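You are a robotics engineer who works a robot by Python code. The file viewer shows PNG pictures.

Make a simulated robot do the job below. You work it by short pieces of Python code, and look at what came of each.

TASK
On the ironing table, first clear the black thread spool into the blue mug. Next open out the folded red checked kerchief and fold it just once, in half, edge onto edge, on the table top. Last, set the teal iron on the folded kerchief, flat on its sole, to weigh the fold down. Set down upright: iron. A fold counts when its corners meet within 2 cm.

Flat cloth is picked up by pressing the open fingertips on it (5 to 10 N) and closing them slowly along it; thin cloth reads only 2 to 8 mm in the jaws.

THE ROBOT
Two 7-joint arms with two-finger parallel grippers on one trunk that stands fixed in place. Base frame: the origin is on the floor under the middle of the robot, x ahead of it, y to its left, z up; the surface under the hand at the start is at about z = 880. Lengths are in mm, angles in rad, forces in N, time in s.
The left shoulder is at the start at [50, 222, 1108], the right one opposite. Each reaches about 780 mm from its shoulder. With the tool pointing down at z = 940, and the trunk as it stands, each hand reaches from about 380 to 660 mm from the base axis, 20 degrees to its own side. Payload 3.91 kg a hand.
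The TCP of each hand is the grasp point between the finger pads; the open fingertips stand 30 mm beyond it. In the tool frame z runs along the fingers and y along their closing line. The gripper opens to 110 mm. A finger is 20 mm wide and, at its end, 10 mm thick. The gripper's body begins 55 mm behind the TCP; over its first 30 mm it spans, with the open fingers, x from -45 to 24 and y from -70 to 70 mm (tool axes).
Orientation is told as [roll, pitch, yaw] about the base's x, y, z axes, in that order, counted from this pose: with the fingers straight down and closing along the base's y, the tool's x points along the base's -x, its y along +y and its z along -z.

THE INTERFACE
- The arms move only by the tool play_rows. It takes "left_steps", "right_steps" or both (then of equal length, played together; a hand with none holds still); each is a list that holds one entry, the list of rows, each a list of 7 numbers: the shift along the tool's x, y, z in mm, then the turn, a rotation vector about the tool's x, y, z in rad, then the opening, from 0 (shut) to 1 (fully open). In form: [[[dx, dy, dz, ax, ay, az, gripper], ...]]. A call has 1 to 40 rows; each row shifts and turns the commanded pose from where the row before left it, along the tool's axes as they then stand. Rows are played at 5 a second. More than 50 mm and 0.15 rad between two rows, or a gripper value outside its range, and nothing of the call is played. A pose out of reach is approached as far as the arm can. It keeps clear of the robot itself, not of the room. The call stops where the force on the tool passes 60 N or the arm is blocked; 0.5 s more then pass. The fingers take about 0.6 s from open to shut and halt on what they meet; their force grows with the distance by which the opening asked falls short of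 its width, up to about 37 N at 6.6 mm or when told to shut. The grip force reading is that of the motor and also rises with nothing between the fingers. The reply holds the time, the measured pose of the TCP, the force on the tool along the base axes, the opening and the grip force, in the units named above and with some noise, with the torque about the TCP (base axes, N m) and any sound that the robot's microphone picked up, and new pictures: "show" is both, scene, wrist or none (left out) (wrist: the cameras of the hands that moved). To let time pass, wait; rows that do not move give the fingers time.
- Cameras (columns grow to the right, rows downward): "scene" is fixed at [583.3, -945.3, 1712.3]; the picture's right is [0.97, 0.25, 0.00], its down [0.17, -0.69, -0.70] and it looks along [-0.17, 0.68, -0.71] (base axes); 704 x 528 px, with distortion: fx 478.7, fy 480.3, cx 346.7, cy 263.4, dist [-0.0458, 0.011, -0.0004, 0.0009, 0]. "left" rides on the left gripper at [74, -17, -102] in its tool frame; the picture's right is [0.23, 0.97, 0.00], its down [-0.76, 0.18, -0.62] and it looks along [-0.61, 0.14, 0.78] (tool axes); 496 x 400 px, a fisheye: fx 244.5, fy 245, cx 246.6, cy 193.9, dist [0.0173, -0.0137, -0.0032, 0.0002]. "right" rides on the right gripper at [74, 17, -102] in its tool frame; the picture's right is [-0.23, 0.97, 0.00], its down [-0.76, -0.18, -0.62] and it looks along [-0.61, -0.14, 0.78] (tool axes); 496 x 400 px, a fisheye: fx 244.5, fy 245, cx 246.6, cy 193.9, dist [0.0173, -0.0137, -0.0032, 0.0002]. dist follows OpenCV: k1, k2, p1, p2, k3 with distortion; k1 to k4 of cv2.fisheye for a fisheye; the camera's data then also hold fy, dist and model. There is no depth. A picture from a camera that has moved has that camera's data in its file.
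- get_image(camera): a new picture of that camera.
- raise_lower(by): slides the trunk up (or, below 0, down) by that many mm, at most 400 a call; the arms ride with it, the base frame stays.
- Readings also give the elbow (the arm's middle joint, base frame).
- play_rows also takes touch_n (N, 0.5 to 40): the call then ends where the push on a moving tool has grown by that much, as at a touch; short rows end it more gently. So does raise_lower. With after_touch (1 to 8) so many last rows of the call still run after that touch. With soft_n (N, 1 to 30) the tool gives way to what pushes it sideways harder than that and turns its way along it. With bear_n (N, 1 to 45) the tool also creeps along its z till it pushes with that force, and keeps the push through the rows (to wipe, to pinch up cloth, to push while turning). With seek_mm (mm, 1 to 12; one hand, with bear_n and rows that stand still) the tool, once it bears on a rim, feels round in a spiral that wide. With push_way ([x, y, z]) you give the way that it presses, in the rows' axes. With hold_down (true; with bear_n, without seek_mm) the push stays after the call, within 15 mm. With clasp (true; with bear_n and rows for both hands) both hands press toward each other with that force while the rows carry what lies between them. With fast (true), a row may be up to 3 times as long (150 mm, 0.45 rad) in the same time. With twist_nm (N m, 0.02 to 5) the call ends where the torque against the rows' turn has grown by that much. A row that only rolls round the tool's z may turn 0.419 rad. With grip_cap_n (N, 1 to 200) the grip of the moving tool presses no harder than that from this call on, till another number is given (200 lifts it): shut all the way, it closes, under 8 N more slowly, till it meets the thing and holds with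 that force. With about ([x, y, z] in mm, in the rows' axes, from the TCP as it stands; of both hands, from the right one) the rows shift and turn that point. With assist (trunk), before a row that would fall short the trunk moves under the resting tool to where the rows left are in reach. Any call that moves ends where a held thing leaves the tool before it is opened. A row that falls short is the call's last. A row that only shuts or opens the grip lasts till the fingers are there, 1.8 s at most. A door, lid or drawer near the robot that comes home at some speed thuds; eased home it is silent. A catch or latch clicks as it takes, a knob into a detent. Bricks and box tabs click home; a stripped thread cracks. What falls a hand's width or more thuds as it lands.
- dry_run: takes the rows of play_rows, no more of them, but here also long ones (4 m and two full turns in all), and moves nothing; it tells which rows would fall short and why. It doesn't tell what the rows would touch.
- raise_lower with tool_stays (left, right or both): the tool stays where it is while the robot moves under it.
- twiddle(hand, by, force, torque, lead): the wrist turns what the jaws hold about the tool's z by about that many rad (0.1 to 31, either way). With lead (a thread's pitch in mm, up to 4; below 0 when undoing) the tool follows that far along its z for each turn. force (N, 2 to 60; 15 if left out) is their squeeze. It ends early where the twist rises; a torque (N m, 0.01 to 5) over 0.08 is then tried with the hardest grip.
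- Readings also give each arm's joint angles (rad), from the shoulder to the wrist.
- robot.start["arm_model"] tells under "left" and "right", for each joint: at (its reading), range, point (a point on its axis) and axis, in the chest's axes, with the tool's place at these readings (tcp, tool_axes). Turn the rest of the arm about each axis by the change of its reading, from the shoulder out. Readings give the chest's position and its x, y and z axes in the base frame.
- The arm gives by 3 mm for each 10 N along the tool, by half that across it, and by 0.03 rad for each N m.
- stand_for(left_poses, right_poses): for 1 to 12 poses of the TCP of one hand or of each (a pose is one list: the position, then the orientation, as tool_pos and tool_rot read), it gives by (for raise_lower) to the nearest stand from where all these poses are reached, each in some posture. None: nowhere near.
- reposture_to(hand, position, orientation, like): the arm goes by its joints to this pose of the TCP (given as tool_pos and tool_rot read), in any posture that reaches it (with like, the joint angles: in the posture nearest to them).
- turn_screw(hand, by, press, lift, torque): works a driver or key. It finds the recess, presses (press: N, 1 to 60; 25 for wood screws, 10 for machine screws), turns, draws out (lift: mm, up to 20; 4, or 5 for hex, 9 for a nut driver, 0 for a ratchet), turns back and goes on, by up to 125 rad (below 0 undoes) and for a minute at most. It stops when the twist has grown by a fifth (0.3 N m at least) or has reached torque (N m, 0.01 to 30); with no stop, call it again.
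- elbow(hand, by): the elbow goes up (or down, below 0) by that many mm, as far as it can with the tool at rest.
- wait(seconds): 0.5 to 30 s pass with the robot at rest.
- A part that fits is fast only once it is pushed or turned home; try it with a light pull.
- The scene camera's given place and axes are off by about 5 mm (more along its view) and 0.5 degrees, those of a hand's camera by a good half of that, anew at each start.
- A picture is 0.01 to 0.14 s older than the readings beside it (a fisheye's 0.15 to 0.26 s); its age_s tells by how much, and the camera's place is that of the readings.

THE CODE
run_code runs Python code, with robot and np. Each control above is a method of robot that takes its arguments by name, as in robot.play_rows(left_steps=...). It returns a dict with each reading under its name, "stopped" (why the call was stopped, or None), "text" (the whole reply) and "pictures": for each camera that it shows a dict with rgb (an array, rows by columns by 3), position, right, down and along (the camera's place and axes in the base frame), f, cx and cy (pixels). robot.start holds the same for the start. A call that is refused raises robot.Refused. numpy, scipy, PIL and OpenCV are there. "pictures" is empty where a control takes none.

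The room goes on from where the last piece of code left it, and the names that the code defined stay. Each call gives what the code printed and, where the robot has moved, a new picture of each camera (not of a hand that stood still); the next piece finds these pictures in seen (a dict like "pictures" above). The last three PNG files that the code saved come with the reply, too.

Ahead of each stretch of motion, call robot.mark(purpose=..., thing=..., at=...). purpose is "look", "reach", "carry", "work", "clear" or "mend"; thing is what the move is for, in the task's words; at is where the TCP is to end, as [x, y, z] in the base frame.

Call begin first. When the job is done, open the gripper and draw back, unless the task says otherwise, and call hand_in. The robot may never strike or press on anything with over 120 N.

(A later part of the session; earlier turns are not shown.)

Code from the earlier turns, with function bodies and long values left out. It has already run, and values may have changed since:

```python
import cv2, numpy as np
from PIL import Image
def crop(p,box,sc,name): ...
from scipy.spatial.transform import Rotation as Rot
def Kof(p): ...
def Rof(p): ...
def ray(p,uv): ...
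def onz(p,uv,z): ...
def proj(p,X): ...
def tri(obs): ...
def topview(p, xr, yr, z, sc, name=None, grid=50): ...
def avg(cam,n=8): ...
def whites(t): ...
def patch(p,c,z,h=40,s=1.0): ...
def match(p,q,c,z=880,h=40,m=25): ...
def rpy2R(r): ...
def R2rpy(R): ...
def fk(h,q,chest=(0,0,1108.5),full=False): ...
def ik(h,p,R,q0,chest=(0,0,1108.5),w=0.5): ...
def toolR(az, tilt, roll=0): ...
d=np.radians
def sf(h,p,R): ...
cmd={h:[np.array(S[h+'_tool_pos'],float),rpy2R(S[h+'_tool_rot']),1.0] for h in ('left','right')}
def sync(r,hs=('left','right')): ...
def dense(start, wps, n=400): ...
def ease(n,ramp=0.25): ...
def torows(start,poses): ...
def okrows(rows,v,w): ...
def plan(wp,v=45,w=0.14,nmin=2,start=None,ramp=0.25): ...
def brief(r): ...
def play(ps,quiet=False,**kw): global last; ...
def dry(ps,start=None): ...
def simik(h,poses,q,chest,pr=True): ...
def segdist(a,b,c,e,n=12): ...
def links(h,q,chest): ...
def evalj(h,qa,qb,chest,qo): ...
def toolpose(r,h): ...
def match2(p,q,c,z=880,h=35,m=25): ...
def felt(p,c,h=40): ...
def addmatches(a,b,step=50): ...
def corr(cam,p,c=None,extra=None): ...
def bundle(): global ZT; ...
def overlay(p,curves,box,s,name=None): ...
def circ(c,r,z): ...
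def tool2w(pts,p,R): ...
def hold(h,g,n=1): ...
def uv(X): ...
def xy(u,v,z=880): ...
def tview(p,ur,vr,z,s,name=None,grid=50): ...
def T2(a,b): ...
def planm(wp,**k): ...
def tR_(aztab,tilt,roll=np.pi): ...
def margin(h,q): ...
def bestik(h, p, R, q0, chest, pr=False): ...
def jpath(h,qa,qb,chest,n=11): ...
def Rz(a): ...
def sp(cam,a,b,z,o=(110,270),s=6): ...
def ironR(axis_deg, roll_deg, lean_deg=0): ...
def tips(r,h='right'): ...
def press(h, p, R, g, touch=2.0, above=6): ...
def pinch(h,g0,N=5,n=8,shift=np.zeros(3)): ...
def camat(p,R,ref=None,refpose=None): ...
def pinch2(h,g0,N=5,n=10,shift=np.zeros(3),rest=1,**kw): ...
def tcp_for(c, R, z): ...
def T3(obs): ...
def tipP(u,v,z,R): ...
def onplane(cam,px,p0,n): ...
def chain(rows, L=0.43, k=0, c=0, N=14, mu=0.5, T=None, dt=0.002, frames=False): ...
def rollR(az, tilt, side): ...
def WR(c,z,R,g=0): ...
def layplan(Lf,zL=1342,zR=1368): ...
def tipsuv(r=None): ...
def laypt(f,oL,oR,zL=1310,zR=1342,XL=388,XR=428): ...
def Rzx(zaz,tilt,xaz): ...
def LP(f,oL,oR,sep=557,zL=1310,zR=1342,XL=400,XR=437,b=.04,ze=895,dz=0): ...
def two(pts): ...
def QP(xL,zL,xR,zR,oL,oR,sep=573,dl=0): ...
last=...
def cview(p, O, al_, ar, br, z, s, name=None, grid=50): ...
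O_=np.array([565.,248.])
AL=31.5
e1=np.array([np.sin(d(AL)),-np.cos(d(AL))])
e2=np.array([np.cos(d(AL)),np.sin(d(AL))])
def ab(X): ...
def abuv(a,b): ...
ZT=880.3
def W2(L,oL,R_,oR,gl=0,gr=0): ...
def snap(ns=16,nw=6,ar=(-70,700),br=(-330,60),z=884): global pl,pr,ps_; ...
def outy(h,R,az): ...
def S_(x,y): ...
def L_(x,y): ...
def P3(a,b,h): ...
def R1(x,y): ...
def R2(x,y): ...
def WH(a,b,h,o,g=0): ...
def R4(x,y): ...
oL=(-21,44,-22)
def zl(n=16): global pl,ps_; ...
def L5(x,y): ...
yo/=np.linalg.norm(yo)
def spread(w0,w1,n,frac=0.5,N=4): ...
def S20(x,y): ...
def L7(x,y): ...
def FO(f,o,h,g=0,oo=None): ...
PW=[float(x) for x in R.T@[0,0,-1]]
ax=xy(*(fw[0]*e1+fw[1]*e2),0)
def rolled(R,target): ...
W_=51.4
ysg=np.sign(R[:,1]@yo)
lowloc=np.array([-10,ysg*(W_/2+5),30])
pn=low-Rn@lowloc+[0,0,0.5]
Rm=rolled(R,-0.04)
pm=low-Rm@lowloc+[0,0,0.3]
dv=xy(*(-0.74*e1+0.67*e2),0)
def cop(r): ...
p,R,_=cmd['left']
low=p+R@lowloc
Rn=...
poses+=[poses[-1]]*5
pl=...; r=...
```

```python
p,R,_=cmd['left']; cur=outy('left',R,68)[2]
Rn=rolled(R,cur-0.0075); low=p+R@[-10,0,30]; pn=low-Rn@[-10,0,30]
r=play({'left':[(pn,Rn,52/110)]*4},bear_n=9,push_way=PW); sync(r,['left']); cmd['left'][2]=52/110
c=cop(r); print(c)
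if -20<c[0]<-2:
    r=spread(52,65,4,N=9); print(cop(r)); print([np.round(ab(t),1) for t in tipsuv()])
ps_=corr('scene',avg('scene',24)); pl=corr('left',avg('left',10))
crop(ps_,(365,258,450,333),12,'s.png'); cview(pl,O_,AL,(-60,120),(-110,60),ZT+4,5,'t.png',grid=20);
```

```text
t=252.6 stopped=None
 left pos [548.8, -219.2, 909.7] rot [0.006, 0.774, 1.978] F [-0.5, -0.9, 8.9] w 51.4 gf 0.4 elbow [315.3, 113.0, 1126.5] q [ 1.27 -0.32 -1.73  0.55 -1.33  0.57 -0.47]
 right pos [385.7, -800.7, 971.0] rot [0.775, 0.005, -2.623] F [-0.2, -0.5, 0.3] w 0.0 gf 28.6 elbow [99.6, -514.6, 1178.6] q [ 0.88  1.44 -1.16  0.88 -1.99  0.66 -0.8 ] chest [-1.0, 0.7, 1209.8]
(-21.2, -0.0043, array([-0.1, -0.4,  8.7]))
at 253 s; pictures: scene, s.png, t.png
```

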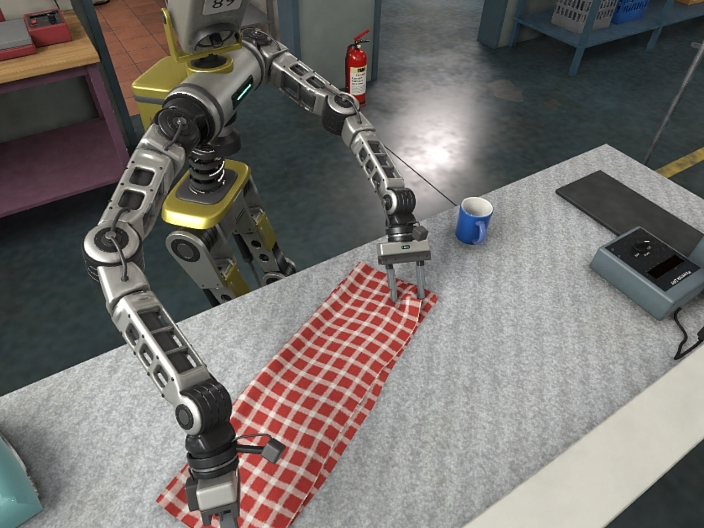

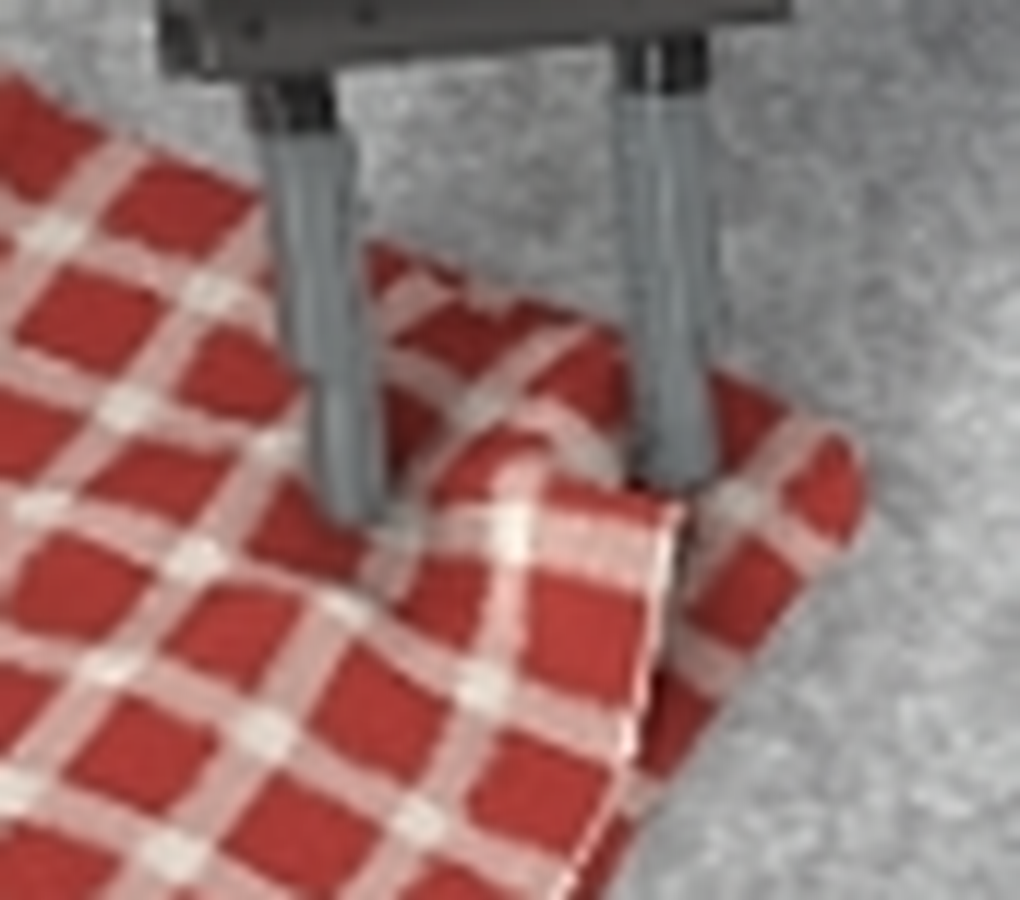

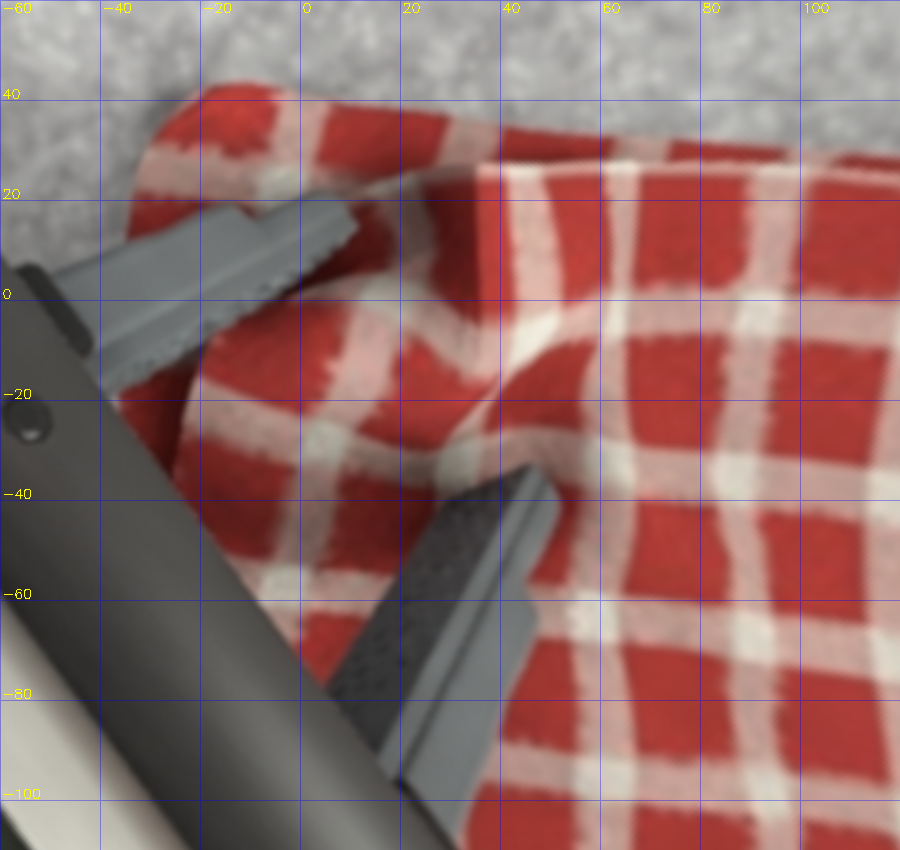

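```python
p,R,_=cmd['left']; cur=outy('left',R,68)[2]
Rn=rolled(R,cur-0.0025); low=p+R@[-10,0,30]; pn=low-Rn@[-10,0,30]
poses=[(pn,Rn,52/110)]
for w in np.linspace(52,66,5)[1:]: poses+=[(pn+yo*0.5*(w-52),Rn,w/110)]*2
r=play({'left':poses},bear_n=9,push_way=PW); sync(r,['left']); cmd['left'][2]=66/110
print(cop(r)); print([np.round(ab(t),1) for t in tipsuv()])
ps_=corr('scene',avg('scene',24)); pl=corr('left',avg('left',10))
crop(ps_,(365,258,450,333),12,'s.png'); cview(pl,O_,AL,(-60,120),(-110,60),ZT+4,5,'t.png',grid=20);
```

```text
t=254.7 stopped=None
 left pos [553.9, -218.9, 908.9] rot [0.007, 0.768, 1.979] F [-2.5, -0.2, 9.1] w 66.0 gf 0.2 elbow [308.3, 101.2, 1123.7] q [ 1.26 -0.35 -1.7   0.48 -1.31  0.6  -0.53]
 right pos [384.9, -801.4, 970.9] rot [0.775, 0.005, -2.623] F [0.9, -0.2, 0.8] w 0.0 gf 29.0 elbow [99.6, -514.6, 1178.6] q [ 0.88  1.44 -1.16  0.88 -1.99  0.66 -0.8 ] chest [-1.3, 0.7, 1209.8]
(-7.7, -0.005, array([-2.5, -0.2,  9.1]))
tips [(array([565.6, 229.5]), np.float64(887.3)), (array([ 859.4, -299.2]), np.float64(949.5))] sep 608.0
[array([16.1, -9.2]), array([620.4, -34.9])]
at 255 s; pictures: scene, left, s.png, t.png
```

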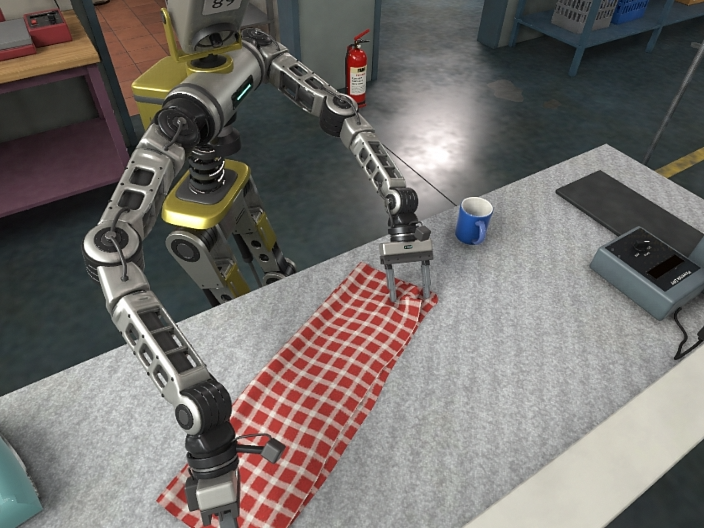

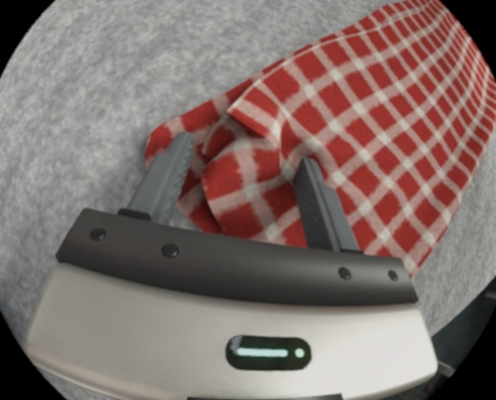

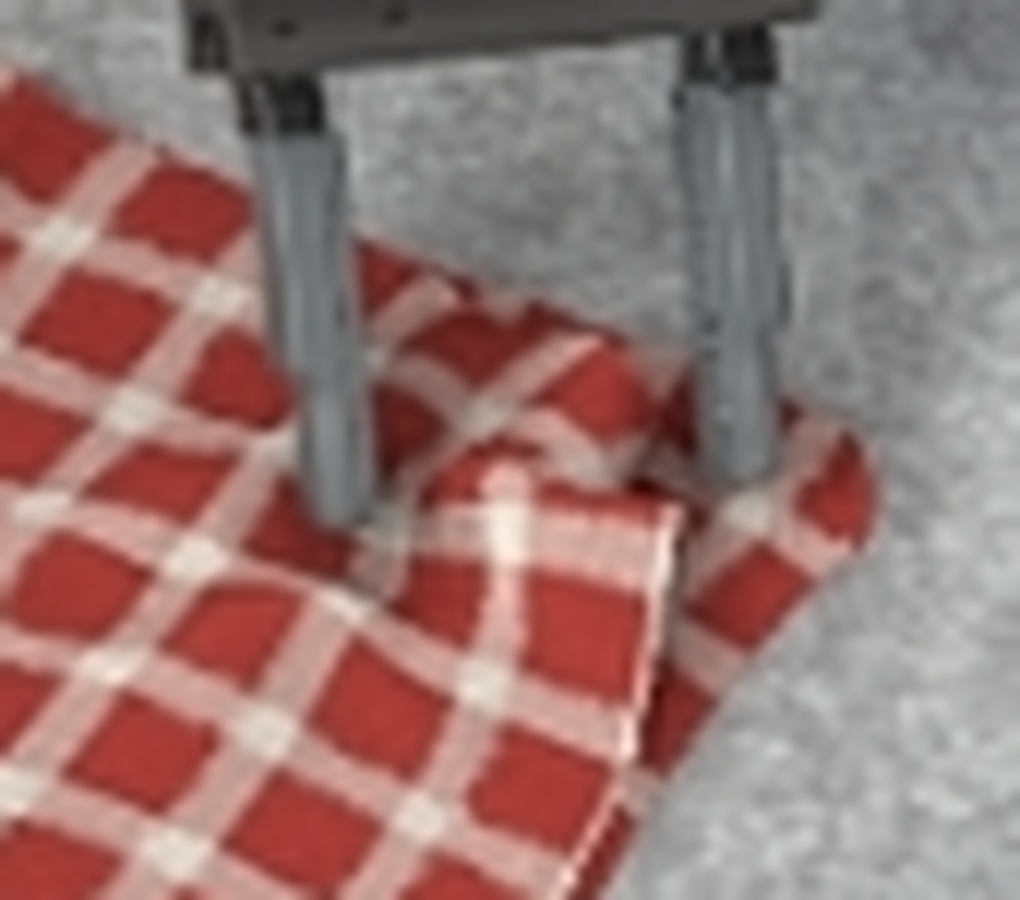

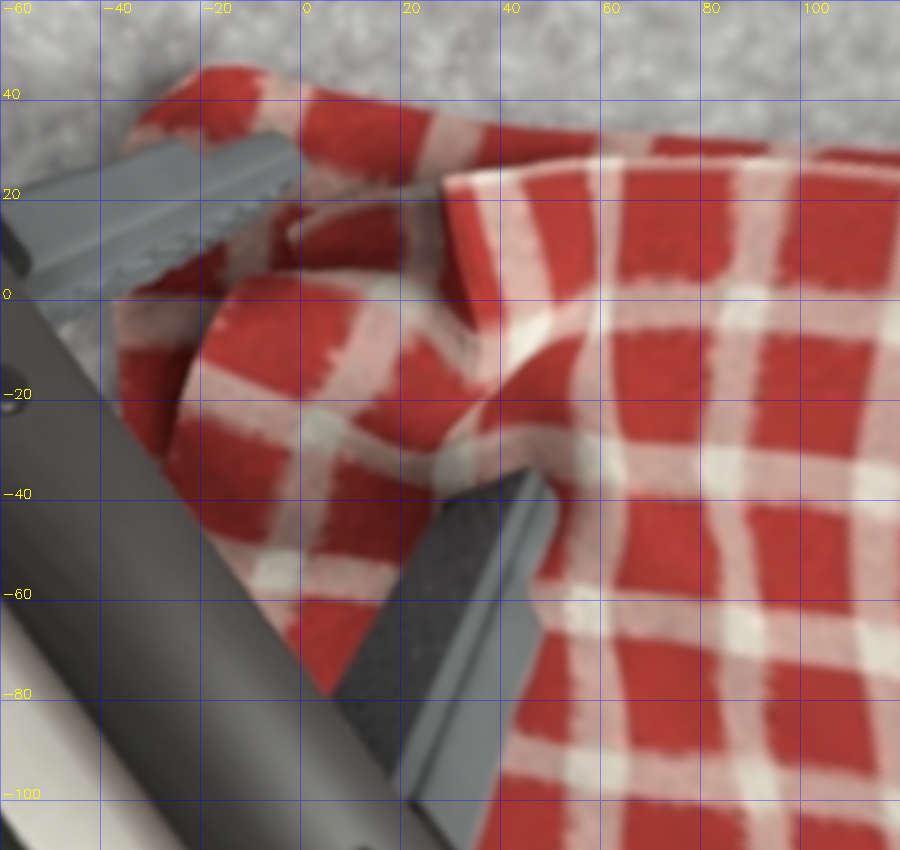

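```python
ps_=corr('scene',avg('scene',40)); pl=corr('left',avg('left',20))
def gam(n,g_=0.65):
    im=np.array(Image.open(n)).astype(float); Image.fromarray((255*(im/255)**g_).astype(np.uint8)).save(n)
crop(ps_,(392,272,442,317),20,'s.png'); crop(pl,(170,85,300,235),7,'w.png'); gam('s.png',.75); gam('w.png')
print('cam',ab(pl['position']),pl['position'][2]-ZT)
```

```text
cam [-26.41917012 -16.90279569] 156.66769063472293
at 255 s; pictures: s.png, w.png
```

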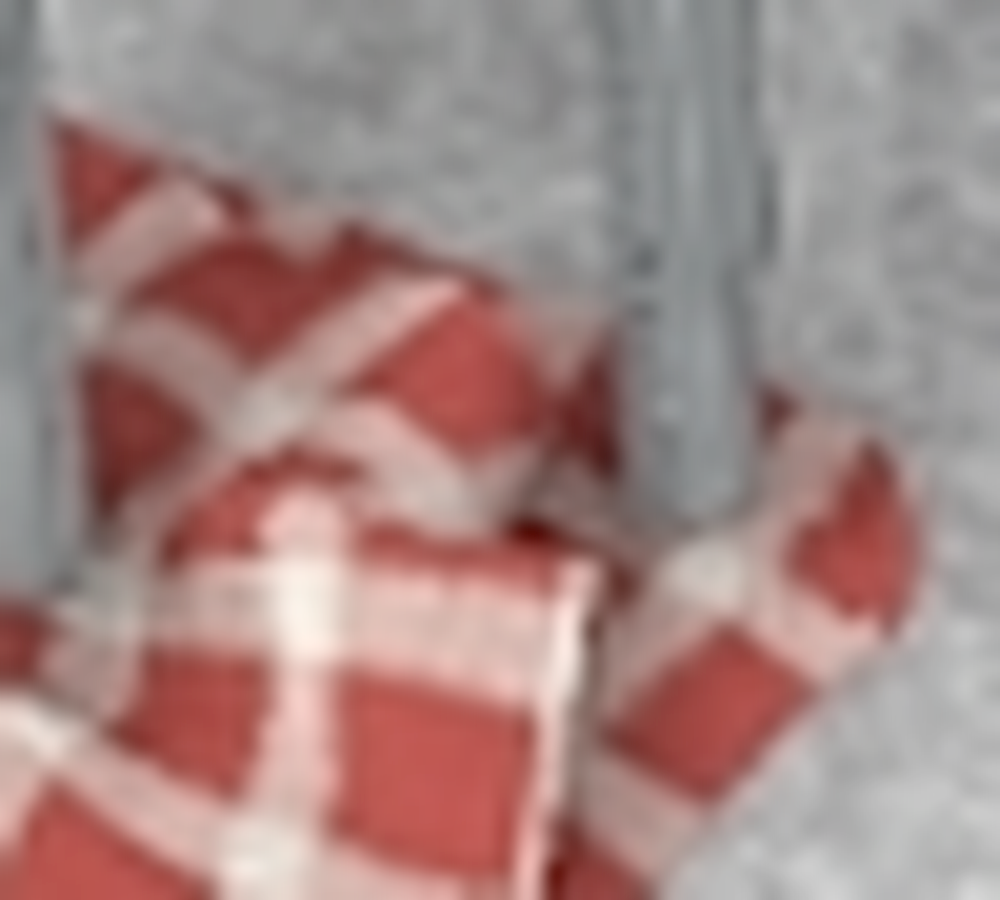

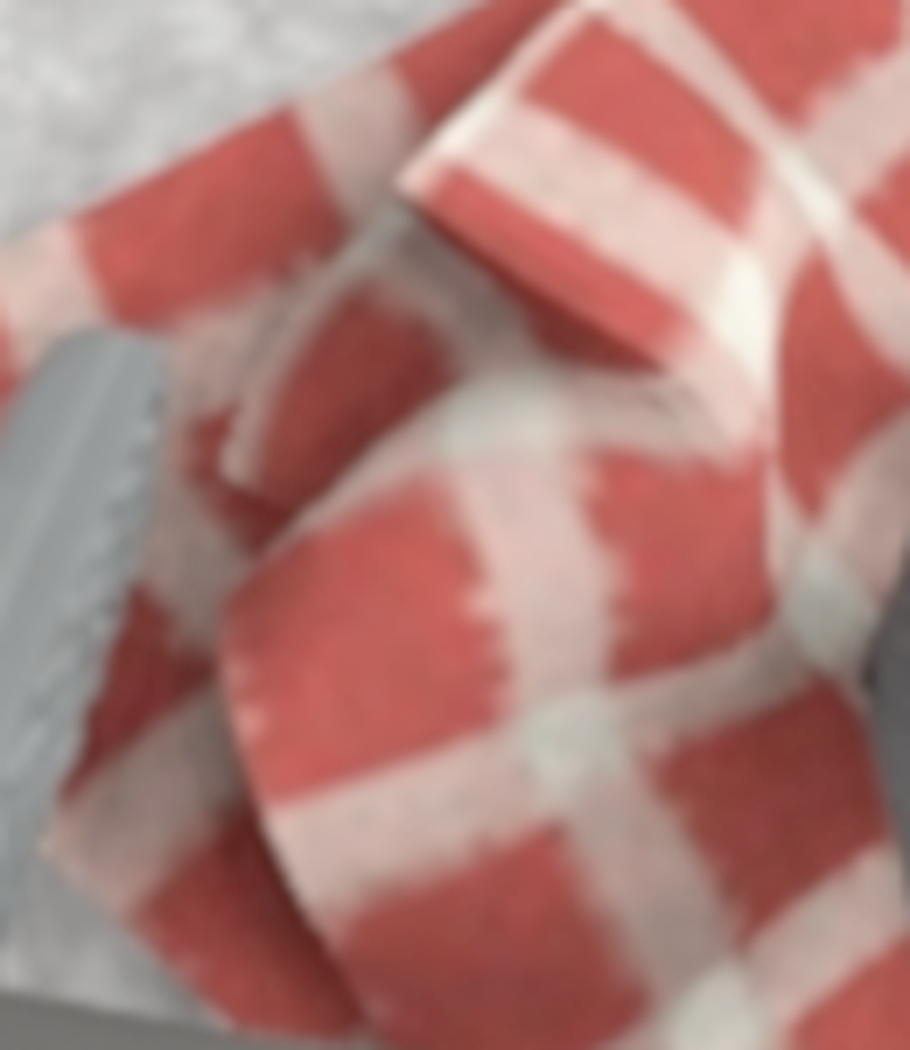

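```python
def S20(x,y): return (x/20+392-.5,y/20+272-.5)
def L7(x,y): return (x/7+170-.5,y/7+85-.5)
pts={'T13S1':((450,505),(500,415)),'T12S1':((265,410),(570,750)),'T12edge':((455,282),(292,860)),'edge max':((545,395),(220,610)),'crest hem':((598,568),(400,185)),'T13S2':((310,605),(745,310)),'T12S2':((110,610),(828,610)),'T11S1':((90,315),(715,1015))}
for k,(s1,l1) in pts.items():
    X,res=tri([(ps_,S20(*s1)),(pl,L7(*l1))]); print(k,np.round(ab(X),1),'h %.1f'%(X[2]-ZT),np.round(res,1))
for k,q in {'tip':(228,478),'hemS1':(385,240)}.items():
    print(k,[np.round(ab(onz(pl,L7(*q),ZT+h)),1) for h in (4,8,12)])
print('FL round',ab(onz(ps_,S20(915,510),ZT+3)),ab(onz(ps_,S20(870,435),ZT+3)),ab(onz(ps_,S20(900,630),ZT+3)))
pr5=corr('right',avg('right',10))
cview(pr5,O_,AL,(460,680),(-150,30),ZT+6,4,'w.png',grid=20)
cview(ps_,O_,AL,(-90,700),(-300,80),884,1.8,'t.png');
```

```text
T13S1 [15.2 -1.5] h 20.7 [0.5 0.5]
T12S1 [  2.5 -27.1] h 9.6 [1.2 1.2]
T12edge [-22.2 -15.8] h 13.4 [0.5 0.5]
edge max [-11.7   1.6] h 13.5 [1.7 1.7]
crest hem [20.8 17.5] h 26.5 [0.6 0.6]
T13S2 [37.3 -9.1] h 22.5 [0.9 0.9]
T12S2 [ 31.7 -34. ] h 2.0 [0.3 0.3]
T11S1 [ -4.  -52.4] h 6.6 [0.1 0.1]
tip [array([-2.7, 13.2]), array([-3.3, 12.4]), array([-3.9, 11.6])]
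hemS1 [array([23.8, 20.8]), array([22.5, 19.8]), array([21.2, 18.8])]
FL round [-23.57774561  41.46390072] [-31.83008157  33.0675797 ] [-6.05512675 45.94883479]
at 255 s; pictures: w.png, t.png
```

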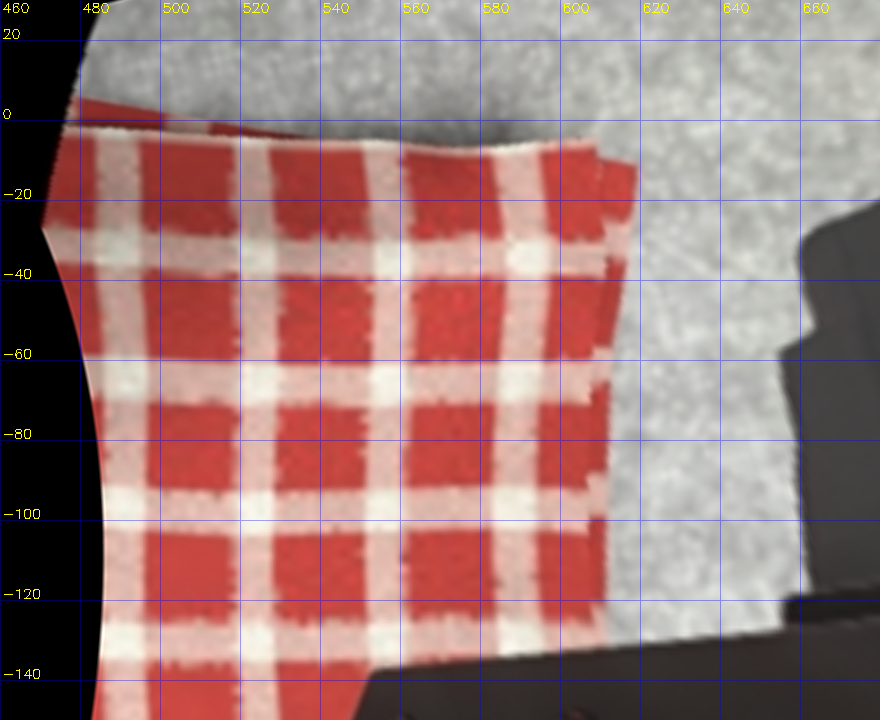

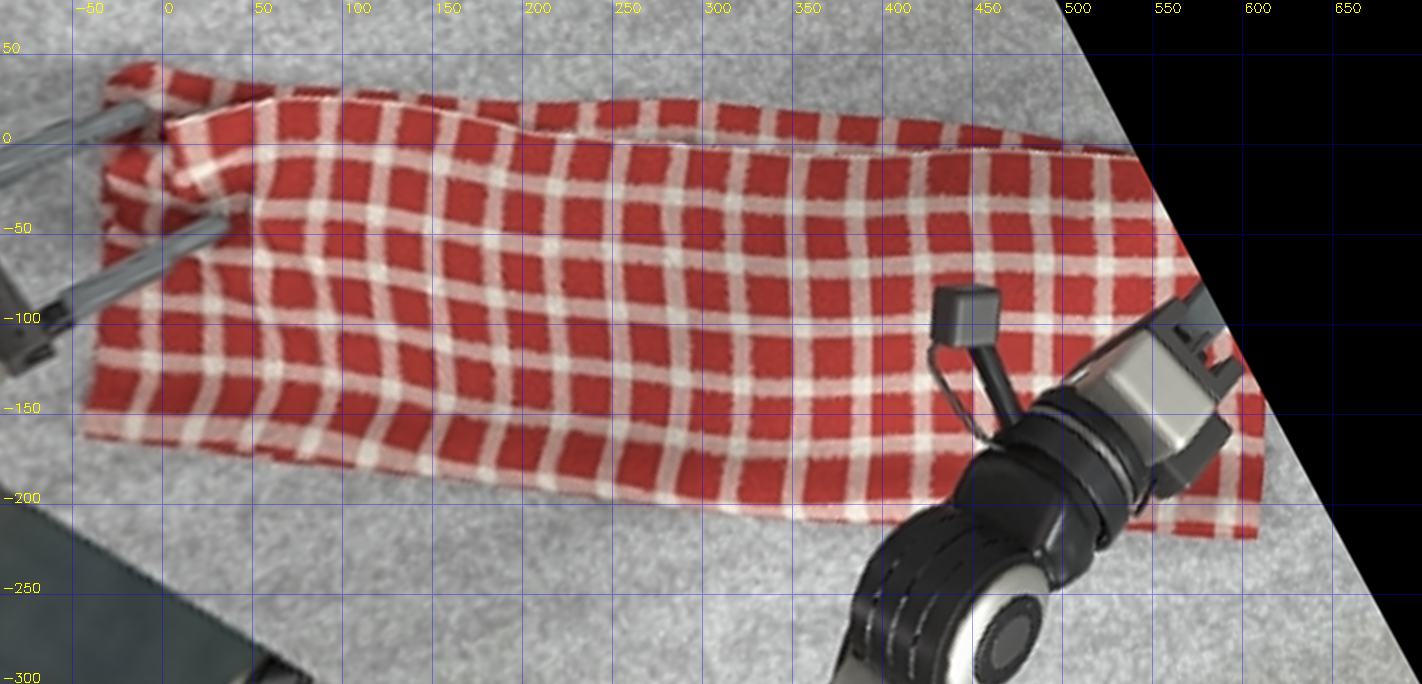

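```python
sync(last,['left']); cmd['left'][2]=66/110
oL2=(-14,47,-14); R2_=Rzx(*oL2)
fw2=np.array([np.sin(d(31.5+14)),np.cos(d(31.5+14))]); ow2=np.array([-fw2[1],fw2[0]]); print(fw2,ow2)
W0=46.
cen=np.array([9,8.5])-(W0/2+5)*ow2+6.6*fw2
t0=ab(tipsuv()[0])
wp=[WH(*(t0-1*ow2),14,oL,64/110),WH(*((t0+cen)/2),18,(-17,45.5,-18),55/110),WH(*cen,17,oL2,W0/110),WH(*cen,10.5,oL2,W0/110)]
ps=plan({'left':wp},v=6,w=0.04); print(len(ps['left']))
r=dry({'left':ps['left']+[WH(*(cen+22*ow2),7.5,oL2,0.8)]})
if 'every row' in r['text']:
    robot.mark(purpose='mend',thing='red checked kerchief: pin the left corner further in',at=[float(x) for x in wp[-1][0]])
    r=play(ps); sync(r,['left']); cmd['left'][2]=W0/110
    p,R,_=cmd['left']; print('roll in air',outy('left',R,76)[2],[np.round(ab(t),1) for t in tipsuv()])
    ax=xy(*(fw2[0]*e1+fw2[1]*e2),0); yo=xy(*(ow2[0]*e1+ow2[1]*e2),0); PW=[float(x) for x in R.T@[0,0,-1]]
    Rn=rolled(R,-0.001); low=p+R@[-10,0,30]; pn=low-Rn@[-10,0,30]
    r=play({'left':[(pn,Rn,W0/110)]*6},bear_n=9,push_way=PW); sync(r,['left']); cmd['left'][2]=W0/110
    print(cop(r)); p,R=toolpose(last,'left'); print('outer low',ab(p+R@[-8,ysg*(W0/2+5),29]))
    ps_=corr('scene',avg('scene',24)); pl=corr('left',avg('left',10))
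    crop(ps_,(365,258,450,333),12,'s.png'); cview(pl,O_,AL,(-60,120),(-110,60),ZT+4,5,'t.png',grid=20);
```

```text
[0.71325045 0.70090926] [-0.70090926  0.71325045]
tips [(array([565.6, 229.5]), np.float64(887.3)), (array([ 859.4, -299.2]), np.float64(949.5))] sep 608.0
7
8 rows: every row is in reach
t=256.3 stopped=None
 left pos [549.8, -234.5, 910.6] rot [-0.011, 0.819, 2.097] F [0.4, 1.0, 4.2] w 46.0 gf 0.0 elbow [308.1, 99.6, 1132.4] q [ 1.3  -0.36 -1.87  0.59 -1.47  0.43 -0.12]
 right pos [385.1, -801.5, 971.1] rot [0.775, 0.005, -2.623] F [-0.7, 1.0, -0.1] w 0.0 gf 28.4 elbow [99.6, -514.6, 1178.6] q [ 0.88  1.44 -1.16  0.88 -1.99  0.66 -0.8 ] chest [-0.9, 0.7, 1210.0]
tips [(array([575.7, 218.1]), np.float64(890.1)), (array([ 859.6, -299.1]), np.float64(949.7))] sep 593.1
roll in air 0.007512320630129243 [array([31. , -6.5]), array([620.4, -34.7])]
t=257.7 stopped=None
 left pos [550.1, -234.2, 910.2] rot [-0.001, 0.826, 2.105] F [-0.9, 1.2, 8.5] w 46.0 gf 0.1 elbow [312.0, 101.9, 1129.9] q [ 1.29 -0.36 -1.86  0.59 -1.46  0.43 -0.13]
 right pos [385.0, -801.3, 970.9] rot [0.775, 0.005, -2.623] F [-0.3, -0.6, -0.2] w 0.0 gf 28.8 elbow [99.6, -514.6, 1178.6] q [ 0.88  1.44 -1.16  0.88 -1.99  0.66 -0.8 ] chest [-1.2, 0.8, 1209.8]
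(5.5, 0.0007, array([-1.2,  1.4,  8.6]))
outer low [6.91932096 9.50674707]
at 258 s; pictures: scene, left, s.png, t.png
```

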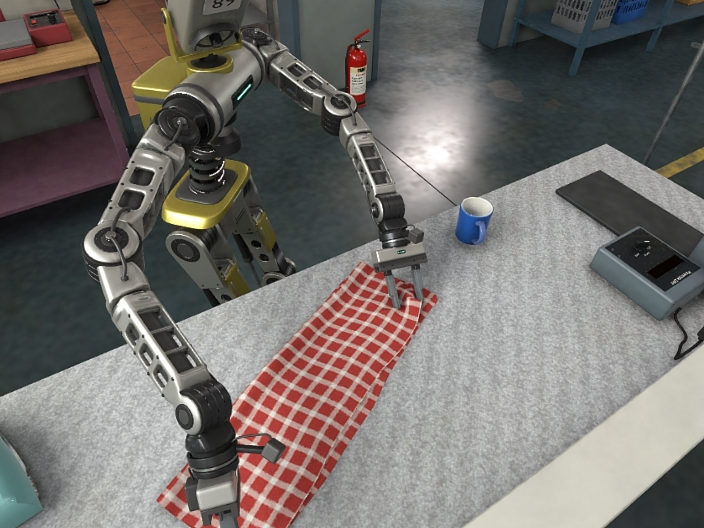

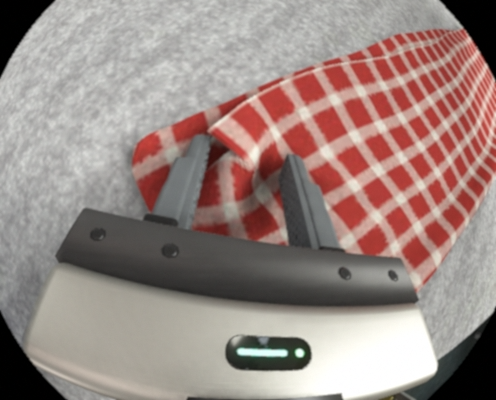

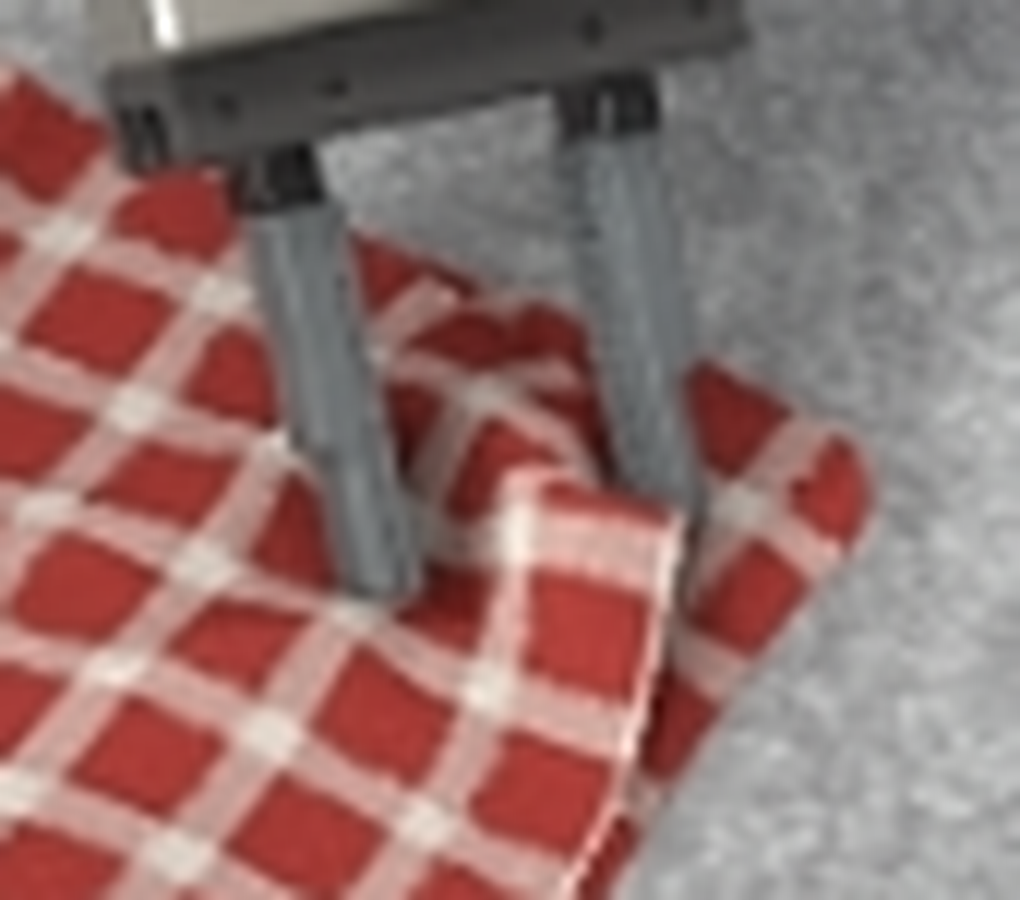

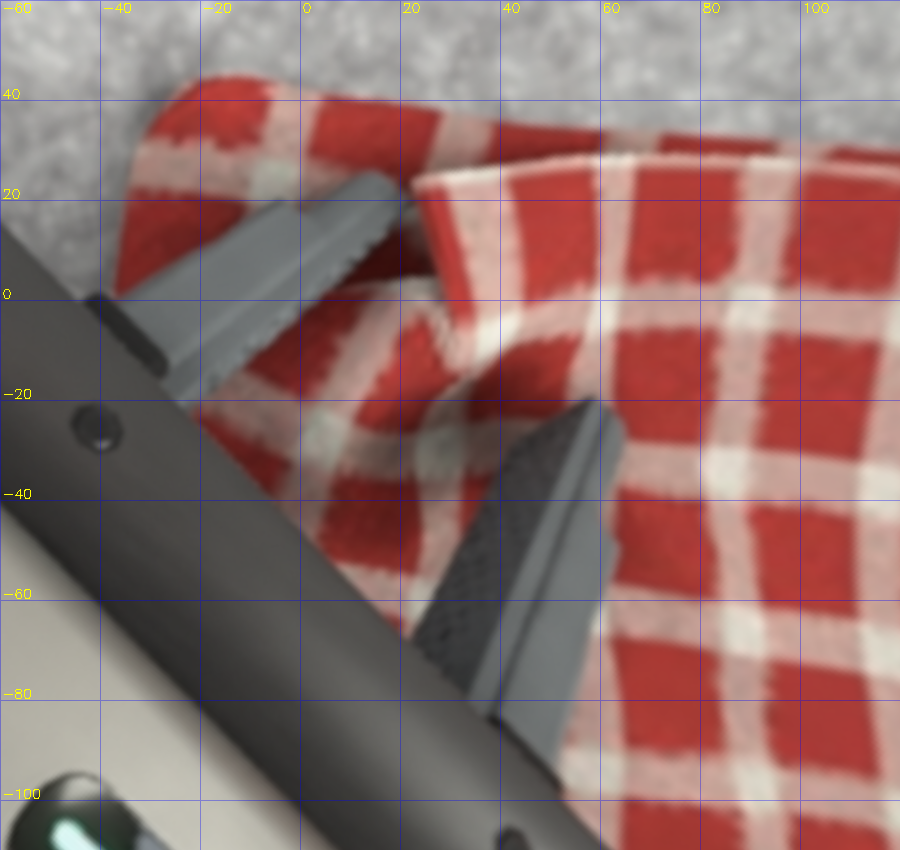

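```python
def spread2(w0,w1,n,droll=0,N=9):
    p,R,_=cmd['left']; cur=outy('left',R,76)[2]
    Rn=rolled(R,cur+droll) if droll else R
    low=p+R@[-10,0,30]; pn=low-Rn@[-10,0,30]
    poses=[(pn,Rn,w0/110)]
    for w in np.linspace(w0,w1,n+1)[1:]: poses+=[(pn+yo*0.5*(w-w0),Rn,w/110)]*2
    r=play({'left':poses},bear_n=N,push_way=PW); sync(r,['left']); cmd['left'][2]=w1/110
    print(cop(r)); p,R=toolpose(last,'left'); X=p+R@[-8,ysg*(w1/2+5),29]; Y=p+R@[-8,-ysg*(w1/2+5),29]; print('outer low',ab(X),X[2]-ZT,'inner',ab(Y),Y[2]-ZT)
    return r
def look2():
    global ps_,pl
    ps_=corr('scene',avg('scene',24)); pl=corr('left',avg('left',10))
    crop(ps_,(365,258,450,333),12,'s.png'); cview(pl,O_,AL,(-60,120),(-110,60),ZT+4,5,'t.png',grid=20)
robot.mark(purpose='mend',thing='red checked kerchief: spread the left corner onto its mate',at=[float(x) for x in cmd['left'][0]+yo*18])
r=spread2(46,64,5,droll=0.004); look2()
```

```text
t=260.1 stopped=None
 left pos [556.0, -232.0, 909.2] rot [-0.003, 0.829, 2.106] F [-2.0, -0.7, 7.7] w 63.7 gf 0.1 elbow [306.5, 94.3, 1126.2] q [ 1.28 -0.36 -1.83  0.54 -1.44  0.44 -0.2 ]
 right pos [384.9, -801.5, 970.7] rot [0.775, 0.005, -2.623] F [0.2, 0.2, 0.9] w 0.0 gf 28.9 elbow [99.6, -514.6, 1178.6] q [ 0.88  1.44 -1.16  0.88 -1.99  0.66 -0.8 ] chest [-1.2, 0.5, 1209.8]
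(7.6, 0.002, array([-2. , -0.7,  7.7]))
outer low [-2.93827464 21.22178811] 3.4842448627296108 inner [ 48.78159231 -31.70299689] 3.334258923147104
at 260 s; pictures: scene, left, s.png, t.png
```

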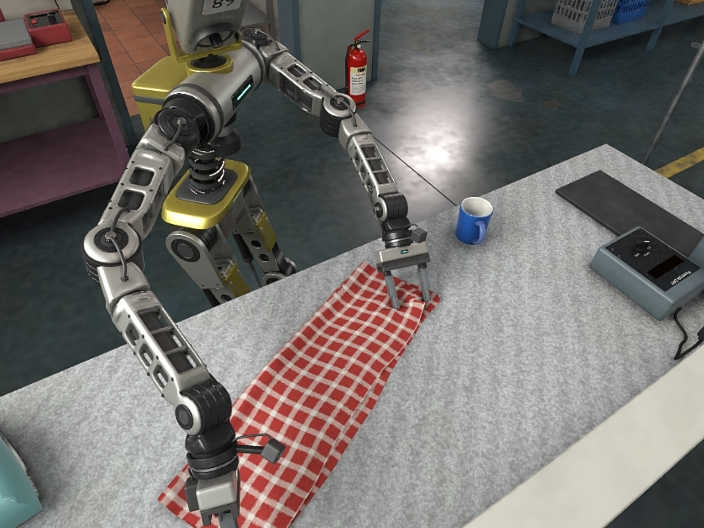

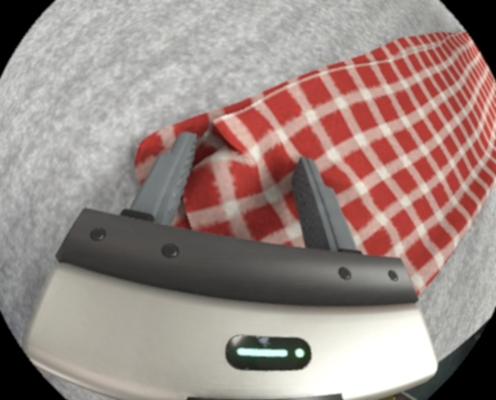

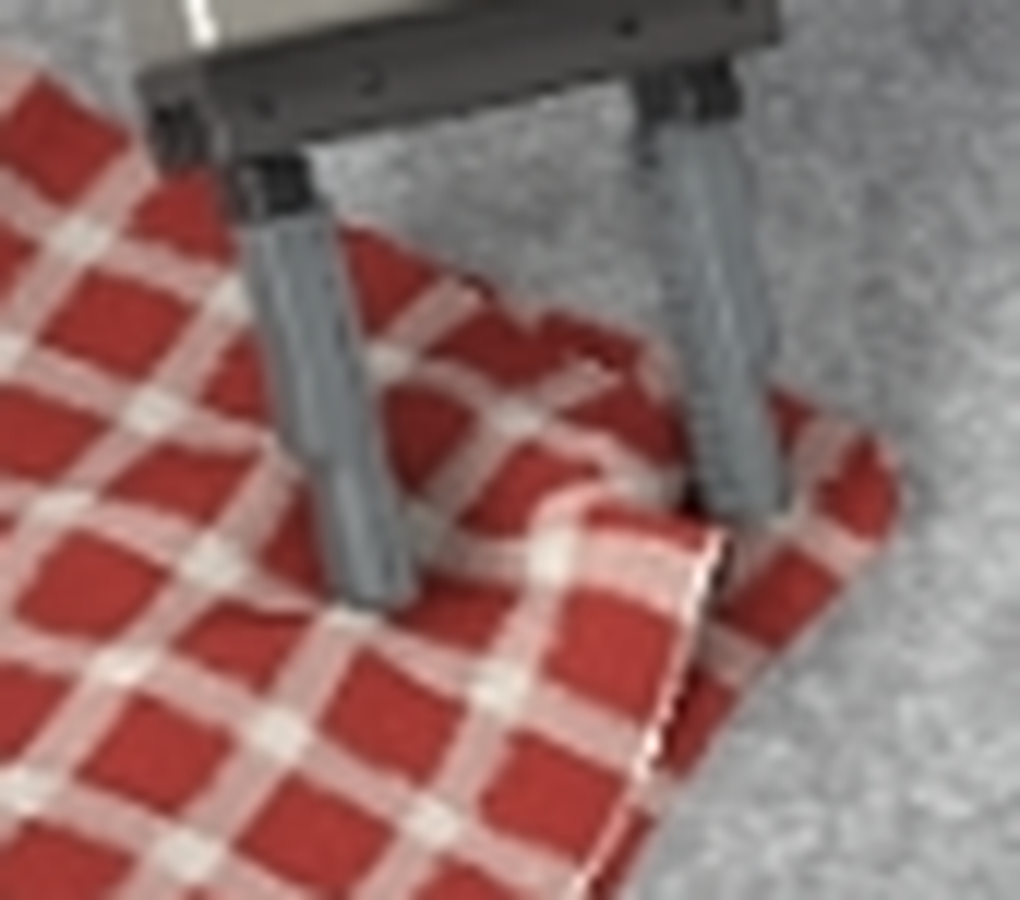

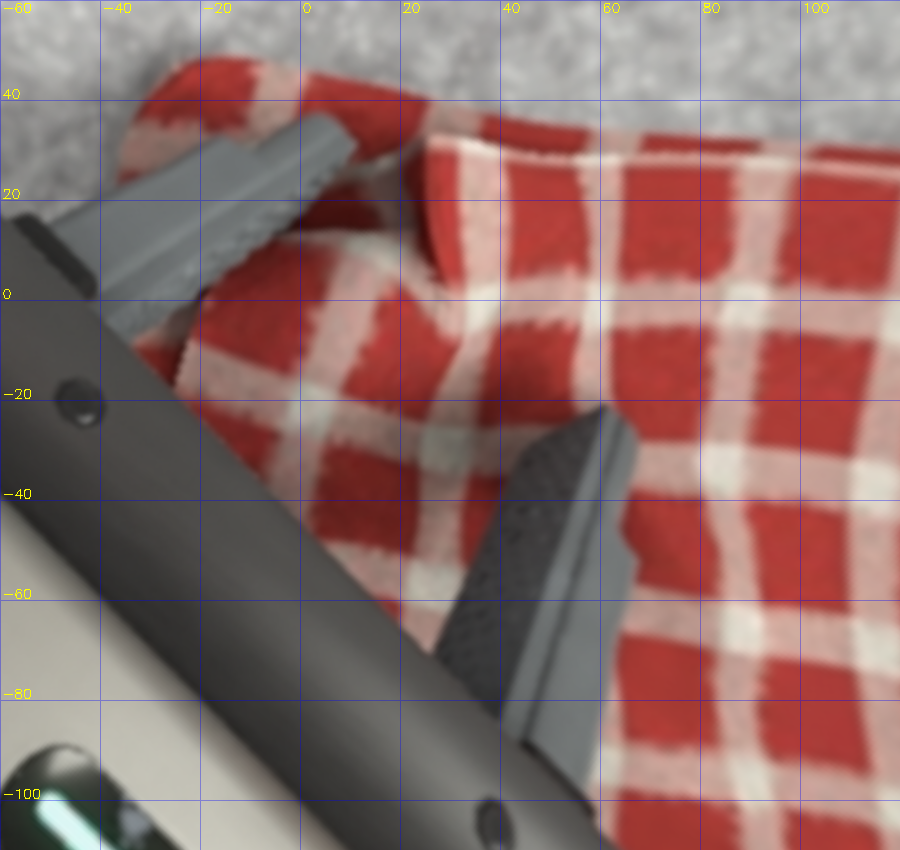

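```python
def setaxes(xaz):
    global fw2,ow2,ax,yo
    fw2=np.array([np.sin(d(31.5-xaz)),np.cos(d(31.5-xaz))]); ow2=np.array([-fw2[1],fw2[0]])
    ax=xy(*(fw2[0]*e1+fw2[1]*e2),0); yo=xy(*(ow2[0]*e1+ow2[1]*e2),0)
def repin(pin,xaz,tilt,W0,oprev,travel,hup=17,roll=0.003,go=True):
    global PW
    sync(last,['left']); g0=last['left_width']/110; cmd['left'][2]=g0
    setaxes(xaz); o=(xaz,tilt,xaz); om=tuple((np.array(o)+np.array(oprev))/2)
    cen=np.array(pin)-(W0/2+5)*ow2+6.4*fw2+np.array([1.5,-0.5])
    t0=ab(tipsuv()[0])
    wp=[WH(*t0,hup-2,oprev,g0),WH(*((t0+cen)/2),hup+2,om,(g0+W0/110)/2),WH(*cen,hup,o,W0/110),WH(*cen,11.5,o,W0/110)]
    ps=plan({'left':wp},v=6,w=0.06)
    r=dry({'left':ps['left']+[WH(*(cen+travel/2*ow2),8.5,o,0.7)]})
    if 'every row' not in r['text'] or not go: return False
    robot.mark(purpose='mend',thing='red checked kerchief: spread the left corner onto its mate',at=[float(x) for x in wp[-1][0]])
    r=play(ps,quiet=True); sync(r,['left']); cmd['left'][2]=W0/110
    p,R,_=cmd['left']; PW=[float(x) for x in R.T@[0,0,-1]]
    Rn=rolled(R,roll); low=p+R@[-10,0,30]; pn=low-Rn@[-10,0,30]
    r=play({'left':[(pn,Rn,W0/110)]*5},bear_n=9,push_way=PW); sync(r,['left']); cmd['left'][2]=W0/110
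    print(cop(r)); p,R=toolpose(last,'left'); print('outer low',ab(p+R@[-8,ysg*(W0/2+5),29]))
    return True
ok=repin((7,16),0,51,46,oL2,34)
if ok: look2()
```

```text
tips [(array([578.5, 224.2]), np.float64(888.9)), (array([ 859.4, -299.3]), np.float64(949.3))] sep 597.2
9 rows: every row is in reach
t=263.6 stopped=None
 left pos [558.9, -241.3, 908.9] rot [-0.002, 0.884, 2.352] F [-1.4, 1.2, 10.1] w 45.6 gf 0.4 elbow [301.8, 89.1, 1126.1] q [ 1.29 -0.41 -1.93  0.6  -2.05  0.4   0.66]
 right pos [384.9, -801.3, 970.9] rot [0.775, 0.005, -2.623] F [0.0, -0.3, -0.3] w 0.0 gf 28.8 elbow [99.1, -514.8, 1175.9] q [ 0.88  1.44 -1.16  0.88 -1.99  0.66 -0.8 ] chest [-1.1, -0.5, 1208.2]
(3.9, 0.0013, array([-0.8,  0.9,  9.2]))
outer low [ 5.11307036 18.02328684]
at 264 s; pictures: scene, left, s.png, t.png
```

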